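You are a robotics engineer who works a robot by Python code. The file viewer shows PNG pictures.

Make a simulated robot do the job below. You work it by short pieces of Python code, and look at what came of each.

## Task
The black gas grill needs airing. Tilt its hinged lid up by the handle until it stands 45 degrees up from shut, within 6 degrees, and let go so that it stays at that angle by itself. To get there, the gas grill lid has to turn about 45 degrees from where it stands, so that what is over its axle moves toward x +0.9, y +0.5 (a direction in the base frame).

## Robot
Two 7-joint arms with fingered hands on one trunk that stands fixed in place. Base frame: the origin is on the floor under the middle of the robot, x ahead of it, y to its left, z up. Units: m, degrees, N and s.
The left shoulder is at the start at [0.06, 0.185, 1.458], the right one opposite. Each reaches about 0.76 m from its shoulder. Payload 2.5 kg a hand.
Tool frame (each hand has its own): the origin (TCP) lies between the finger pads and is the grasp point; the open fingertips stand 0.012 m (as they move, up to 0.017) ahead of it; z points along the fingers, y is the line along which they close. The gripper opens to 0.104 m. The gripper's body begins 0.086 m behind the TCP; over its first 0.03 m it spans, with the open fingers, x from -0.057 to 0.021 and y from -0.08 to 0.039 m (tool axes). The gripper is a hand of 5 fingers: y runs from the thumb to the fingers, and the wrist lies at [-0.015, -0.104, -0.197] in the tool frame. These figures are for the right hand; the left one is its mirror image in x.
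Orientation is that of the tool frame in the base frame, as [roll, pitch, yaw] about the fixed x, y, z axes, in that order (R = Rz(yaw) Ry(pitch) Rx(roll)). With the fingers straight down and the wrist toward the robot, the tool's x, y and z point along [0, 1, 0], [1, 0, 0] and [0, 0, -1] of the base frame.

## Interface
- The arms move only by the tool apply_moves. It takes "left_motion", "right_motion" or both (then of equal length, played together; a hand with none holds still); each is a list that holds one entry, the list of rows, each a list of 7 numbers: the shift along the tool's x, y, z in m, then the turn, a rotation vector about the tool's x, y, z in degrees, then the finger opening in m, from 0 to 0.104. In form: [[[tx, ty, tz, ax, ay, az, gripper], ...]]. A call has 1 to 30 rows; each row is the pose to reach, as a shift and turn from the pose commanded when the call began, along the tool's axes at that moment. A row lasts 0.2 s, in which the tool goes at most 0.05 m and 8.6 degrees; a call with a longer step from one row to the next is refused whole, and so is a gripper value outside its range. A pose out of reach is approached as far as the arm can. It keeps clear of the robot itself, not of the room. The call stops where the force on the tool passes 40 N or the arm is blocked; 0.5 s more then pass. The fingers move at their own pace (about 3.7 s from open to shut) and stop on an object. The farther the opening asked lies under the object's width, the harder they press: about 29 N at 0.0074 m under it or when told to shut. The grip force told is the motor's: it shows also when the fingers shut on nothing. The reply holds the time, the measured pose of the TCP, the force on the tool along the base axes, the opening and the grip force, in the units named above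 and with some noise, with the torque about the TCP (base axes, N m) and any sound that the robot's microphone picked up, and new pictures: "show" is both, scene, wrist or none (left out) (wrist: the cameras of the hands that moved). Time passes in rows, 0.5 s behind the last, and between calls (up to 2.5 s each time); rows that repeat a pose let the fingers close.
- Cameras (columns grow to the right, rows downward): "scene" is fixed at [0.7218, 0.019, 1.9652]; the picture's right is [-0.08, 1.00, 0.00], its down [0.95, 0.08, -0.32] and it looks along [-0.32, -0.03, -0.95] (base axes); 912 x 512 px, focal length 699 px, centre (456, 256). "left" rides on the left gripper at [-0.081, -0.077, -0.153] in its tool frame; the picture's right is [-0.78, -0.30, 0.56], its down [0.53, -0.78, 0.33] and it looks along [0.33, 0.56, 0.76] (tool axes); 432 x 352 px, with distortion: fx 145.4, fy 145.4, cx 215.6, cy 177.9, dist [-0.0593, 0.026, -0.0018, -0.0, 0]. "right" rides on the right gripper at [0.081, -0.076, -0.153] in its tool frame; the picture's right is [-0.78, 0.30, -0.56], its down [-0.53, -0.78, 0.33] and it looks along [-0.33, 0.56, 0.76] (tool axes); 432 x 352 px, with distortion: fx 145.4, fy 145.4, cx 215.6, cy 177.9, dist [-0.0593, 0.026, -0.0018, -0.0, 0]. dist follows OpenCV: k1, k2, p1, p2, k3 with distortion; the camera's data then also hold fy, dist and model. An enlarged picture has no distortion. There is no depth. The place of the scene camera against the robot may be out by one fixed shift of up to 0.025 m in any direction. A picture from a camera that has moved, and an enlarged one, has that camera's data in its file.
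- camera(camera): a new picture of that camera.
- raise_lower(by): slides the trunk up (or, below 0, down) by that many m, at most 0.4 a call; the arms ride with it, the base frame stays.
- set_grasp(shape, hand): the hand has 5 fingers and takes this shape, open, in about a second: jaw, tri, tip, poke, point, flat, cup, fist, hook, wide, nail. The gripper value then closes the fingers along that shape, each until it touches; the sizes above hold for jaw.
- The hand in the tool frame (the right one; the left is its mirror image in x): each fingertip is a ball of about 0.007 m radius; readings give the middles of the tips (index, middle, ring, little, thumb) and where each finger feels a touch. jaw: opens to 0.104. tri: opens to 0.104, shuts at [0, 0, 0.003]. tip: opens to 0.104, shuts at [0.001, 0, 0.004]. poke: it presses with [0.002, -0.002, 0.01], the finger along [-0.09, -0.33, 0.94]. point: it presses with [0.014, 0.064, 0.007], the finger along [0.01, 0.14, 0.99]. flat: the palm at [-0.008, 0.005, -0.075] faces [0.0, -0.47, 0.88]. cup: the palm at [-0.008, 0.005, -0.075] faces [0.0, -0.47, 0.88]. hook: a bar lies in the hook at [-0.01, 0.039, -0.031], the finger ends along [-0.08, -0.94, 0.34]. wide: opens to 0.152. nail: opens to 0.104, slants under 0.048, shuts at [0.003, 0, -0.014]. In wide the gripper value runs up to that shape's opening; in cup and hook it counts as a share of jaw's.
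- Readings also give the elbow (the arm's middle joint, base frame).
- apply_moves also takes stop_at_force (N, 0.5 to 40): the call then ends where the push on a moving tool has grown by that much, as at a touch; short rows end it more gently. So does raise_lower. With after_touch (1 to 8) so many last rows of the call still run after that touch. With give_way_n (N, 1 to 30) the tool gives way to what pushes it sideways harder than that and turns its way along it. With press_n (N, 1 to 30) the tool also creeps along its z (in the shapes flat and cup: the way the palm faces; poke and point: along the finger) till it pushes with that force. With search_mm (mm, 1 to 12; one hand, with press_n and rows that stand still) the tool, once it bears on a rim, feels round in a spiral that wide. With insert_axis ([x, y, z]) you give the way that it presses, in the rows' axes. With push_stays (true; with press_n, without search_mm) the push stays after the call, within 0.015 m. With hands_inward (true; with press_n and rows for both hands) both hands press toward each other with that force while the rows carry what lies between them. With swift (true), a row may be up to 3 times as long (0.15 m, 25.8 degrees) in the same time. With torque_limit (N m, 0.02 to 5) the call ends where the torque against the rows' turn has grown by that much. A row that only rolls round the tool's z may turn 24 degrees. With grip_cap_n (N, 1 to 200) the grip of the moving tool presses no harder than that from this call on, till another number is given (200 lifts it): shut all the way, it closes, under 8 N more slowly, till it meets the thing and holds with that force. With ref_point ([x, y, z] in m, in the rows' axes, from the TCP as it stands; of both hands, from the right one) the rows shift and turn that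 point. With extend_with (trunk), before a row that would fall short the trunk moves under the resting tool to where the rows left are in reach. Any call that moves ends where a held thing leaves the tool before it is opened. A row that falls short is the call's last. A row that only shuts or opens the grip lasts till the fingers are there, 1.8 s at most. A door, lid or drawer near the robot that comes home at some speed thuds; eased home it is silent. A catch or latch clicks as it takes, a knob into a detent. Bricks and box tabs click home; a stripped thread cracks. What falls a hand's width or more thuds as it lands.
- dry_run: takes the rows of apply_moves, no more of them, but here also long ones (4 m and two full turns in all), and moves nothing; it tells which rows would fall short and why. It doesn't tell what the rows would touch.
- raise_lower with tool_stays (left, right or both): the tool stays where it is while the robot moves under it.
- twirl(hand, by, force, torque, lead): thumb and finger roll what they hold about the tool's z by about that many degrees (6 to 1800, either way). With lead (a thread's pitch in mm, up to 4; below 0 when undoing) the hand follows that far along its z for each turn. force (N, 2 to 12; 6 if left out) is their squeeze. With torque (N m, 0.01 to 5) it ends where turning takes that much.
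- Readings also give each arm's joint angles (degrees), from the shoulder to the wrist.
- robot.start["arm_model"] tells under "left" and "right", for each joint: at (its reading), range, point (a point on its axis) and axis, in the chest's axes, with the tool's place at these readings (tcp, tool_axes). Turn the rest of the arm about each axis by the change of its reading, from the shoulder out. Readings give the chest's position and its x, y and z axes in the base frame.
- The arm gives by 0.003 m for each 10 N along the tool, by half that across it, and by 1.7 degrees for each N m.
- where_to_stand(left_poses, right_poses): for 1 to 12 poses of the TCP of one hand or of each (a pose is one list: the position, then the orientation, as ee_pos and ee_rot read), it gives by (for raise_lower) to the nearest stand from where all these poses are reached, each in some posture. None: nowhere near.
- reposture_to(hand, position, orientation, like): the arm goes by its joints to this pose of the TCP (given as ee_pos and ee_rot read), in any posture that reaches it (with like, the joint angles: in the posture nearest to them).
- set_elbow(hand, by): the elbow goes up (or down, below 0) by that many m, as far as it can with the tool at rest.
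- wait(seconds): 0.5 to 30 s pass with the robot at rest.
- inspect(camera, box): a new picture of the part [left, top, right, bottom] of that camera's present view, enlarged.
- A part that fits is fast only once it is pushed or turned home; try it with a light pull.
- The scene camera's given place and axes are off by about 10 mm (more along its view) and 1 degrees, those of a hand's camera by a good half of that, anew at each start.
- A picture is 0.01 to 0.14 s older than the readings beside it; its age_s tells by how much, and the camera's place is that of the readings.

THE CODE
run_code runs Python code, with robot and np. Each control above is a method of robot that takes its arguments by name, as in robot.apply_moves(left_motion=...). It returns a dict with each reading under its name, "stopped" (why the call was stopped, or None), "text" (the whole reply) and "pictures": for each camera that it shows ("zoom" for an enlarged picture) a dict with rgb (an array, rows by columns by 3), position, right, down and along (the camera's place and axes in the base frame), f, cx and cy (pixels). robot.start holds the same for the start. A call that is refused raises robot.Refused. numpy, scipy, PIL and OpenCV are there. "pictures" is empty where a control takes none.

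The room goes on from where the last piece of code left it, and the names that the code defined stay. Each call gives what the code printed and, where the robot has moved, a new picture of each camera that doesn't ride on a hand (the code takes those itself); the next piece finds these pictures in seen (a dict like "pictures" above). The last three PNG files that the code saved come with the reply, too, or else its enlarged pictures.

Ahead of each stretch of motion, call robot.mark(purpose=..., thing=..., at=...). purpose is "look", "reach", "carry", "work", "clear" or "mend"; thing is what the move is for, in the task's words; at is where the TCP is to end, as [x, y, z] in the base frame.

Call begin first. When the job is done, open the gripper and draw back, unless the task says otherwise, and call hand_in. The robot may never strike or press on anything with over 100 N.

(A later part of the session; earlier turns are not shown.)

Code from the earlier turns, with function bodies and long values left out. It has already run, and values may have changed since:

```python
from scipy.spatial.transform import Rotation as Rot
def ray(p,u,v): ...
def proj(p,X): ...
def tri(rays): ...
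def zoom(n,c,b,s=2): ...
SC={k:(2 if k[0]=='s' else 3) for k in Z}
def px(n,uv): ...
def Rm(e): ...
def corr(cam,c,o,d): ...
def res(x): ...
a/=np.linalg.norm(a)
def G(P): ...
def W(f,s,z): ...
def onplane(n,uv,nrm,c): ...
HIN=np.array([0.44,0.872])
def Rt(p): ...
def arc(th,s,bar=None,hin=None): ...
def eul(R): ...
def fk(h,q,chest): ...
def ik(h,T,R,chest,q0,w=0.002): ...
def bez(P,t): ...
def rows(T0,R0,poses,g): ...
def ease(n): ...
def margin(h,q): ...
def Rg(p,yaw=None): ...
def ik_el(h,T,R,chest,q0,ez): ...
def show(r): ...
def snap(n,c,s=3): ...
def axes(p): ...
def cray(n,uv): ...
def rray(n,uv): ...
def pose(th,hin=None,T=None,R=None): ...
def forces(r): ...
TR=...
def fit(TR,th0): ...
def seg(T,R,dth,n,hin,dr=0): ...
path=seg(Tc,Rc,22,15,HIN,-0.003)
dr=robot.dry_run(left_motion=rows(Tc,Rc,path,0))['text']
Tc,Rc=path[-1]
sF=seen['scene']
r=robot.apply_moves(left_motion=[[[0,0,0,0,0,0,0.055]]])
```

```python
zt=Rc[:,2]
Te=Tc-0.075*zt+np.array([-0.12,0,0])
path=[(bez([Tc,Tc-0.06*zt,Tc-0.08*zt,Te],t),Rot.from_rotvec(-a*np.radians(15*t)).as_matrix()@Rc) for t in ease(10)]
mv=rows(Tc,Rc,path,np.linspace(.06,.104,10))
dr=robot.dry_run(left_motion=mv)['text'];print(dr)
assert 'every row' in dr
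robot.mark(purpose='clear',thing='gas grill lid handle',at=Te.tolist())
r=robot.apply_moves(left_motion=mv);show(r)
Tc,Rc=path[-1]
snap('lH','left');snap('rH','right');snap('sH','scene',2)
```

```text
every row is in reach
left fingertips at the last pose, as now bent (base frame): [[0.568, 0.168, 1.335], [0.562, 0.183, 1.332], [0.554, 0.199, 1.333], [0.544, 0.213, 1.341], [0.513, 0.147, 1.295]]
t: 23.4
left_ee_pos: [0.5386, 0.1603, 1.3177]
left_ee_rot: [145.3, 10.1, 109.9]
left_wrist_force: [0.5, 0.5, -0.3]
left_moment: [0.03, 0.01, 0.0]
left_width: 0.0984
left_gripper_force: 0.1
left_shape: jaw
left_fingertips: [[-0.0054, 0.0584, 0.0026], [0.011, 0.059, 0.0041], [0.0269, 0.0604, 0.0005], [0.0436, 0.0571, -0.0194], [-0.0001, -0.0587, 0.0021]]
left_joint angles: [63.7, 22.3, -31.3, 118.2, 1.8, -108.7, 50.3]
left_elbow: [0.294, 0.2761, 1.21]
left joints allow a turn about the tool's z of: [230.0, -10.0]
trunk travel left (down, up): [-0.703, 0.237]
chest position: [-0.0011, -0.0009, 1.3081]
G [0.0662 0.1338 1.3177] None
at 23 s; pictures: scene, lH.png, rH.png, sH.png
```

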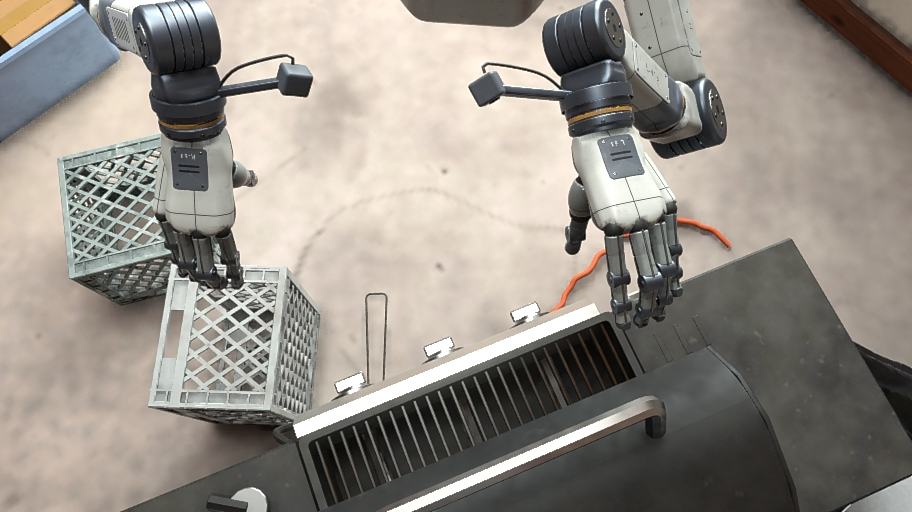

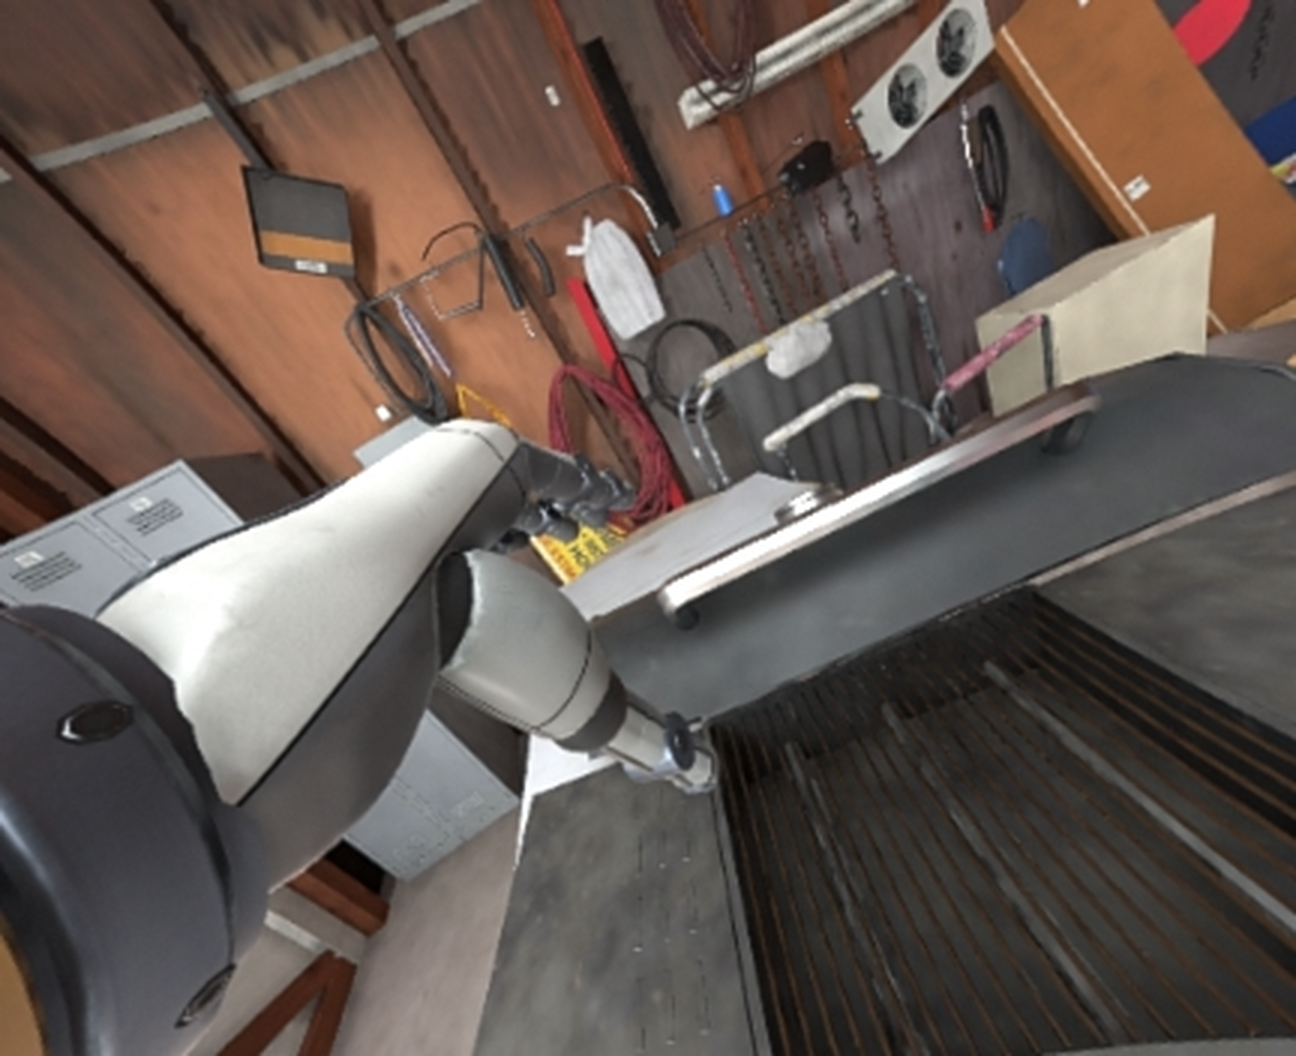

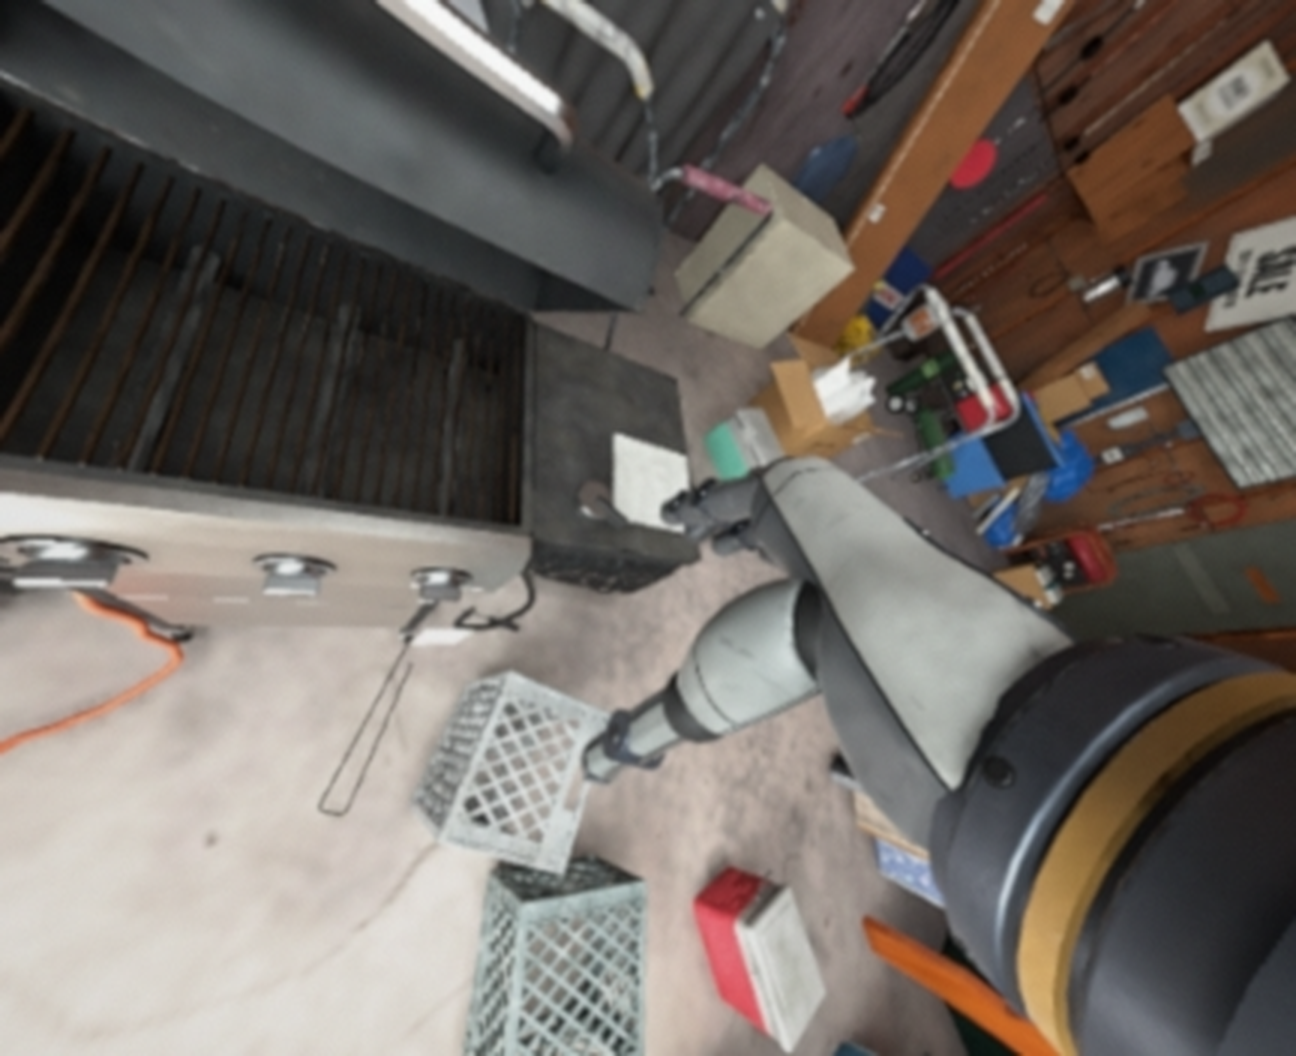

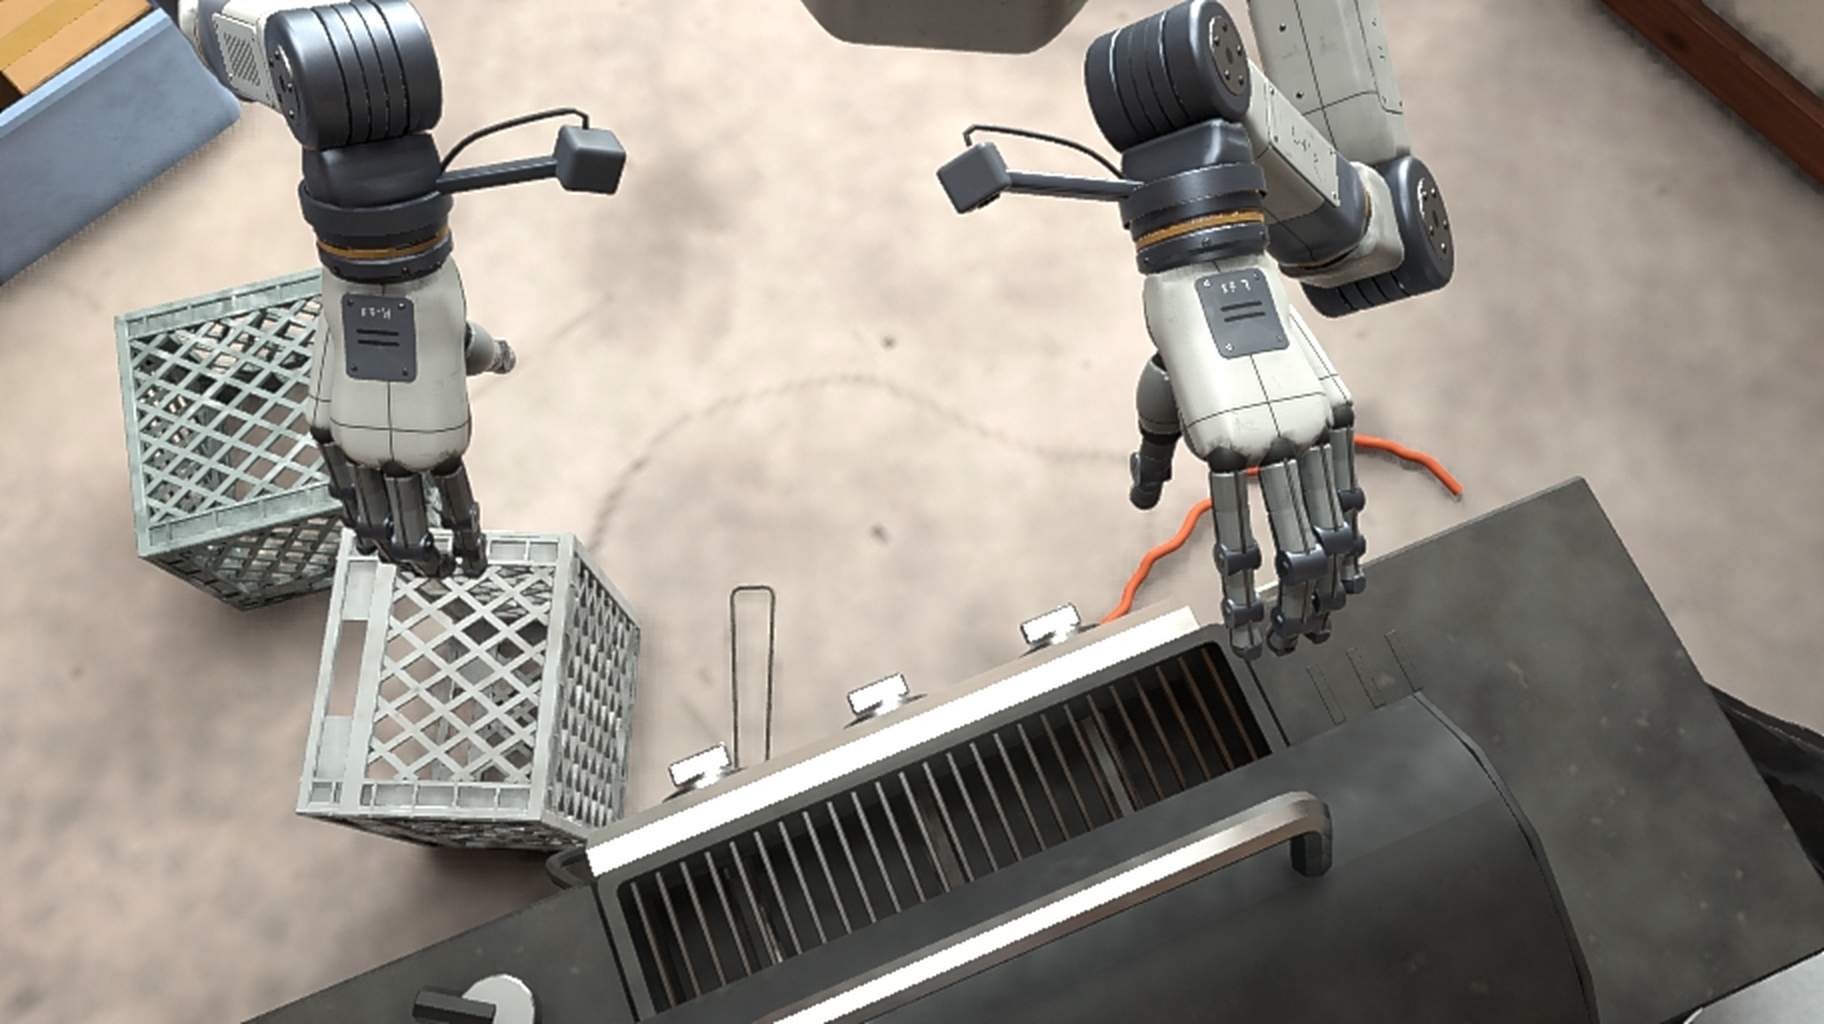

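```python
def ang(g): return np.degrees(np.arctan2(g[2]-HIN[1],HIN[0]-g[0]))
g1=onplane('sH',(1418,692),a,.262);g2=onplane('rH',(640,310),a,-.262);g3=onplane('rH',(538,310),a,-.262)
print('front left corner',g1.round(3),ang(g1));print('front right corner',g2.round(3),ang(g2))
print('side edge slope',np.degrees(np.arctan2(g2[2]-g3[2],g3[0]-g2[0])),g3.round(3))
now=robot.camera(camera='scene')['pictures']['scene']['rgb'].astype(float).mean(2);bef=sF['rgb'].astype(float).mean(2)
for im in (bef,now):
    m=im[462:505,450:480]>230;print('bar row',np.nonzero(m)[0].mean())
```

```text
front left corner [0.153 0.262 1.165] 45.58554609239123
front right corner [ 0.16  -0.262  1.16 ] 45.82022526671378
side edge slope 45.974306729377645 [ 0.428 -0.262  0.883]
bar row 20.78980891719745
bar row 21.0
at 23 s; pictures: none, as the robot has not moved
```

Request:
hand_in()

```text
Handed in.
```

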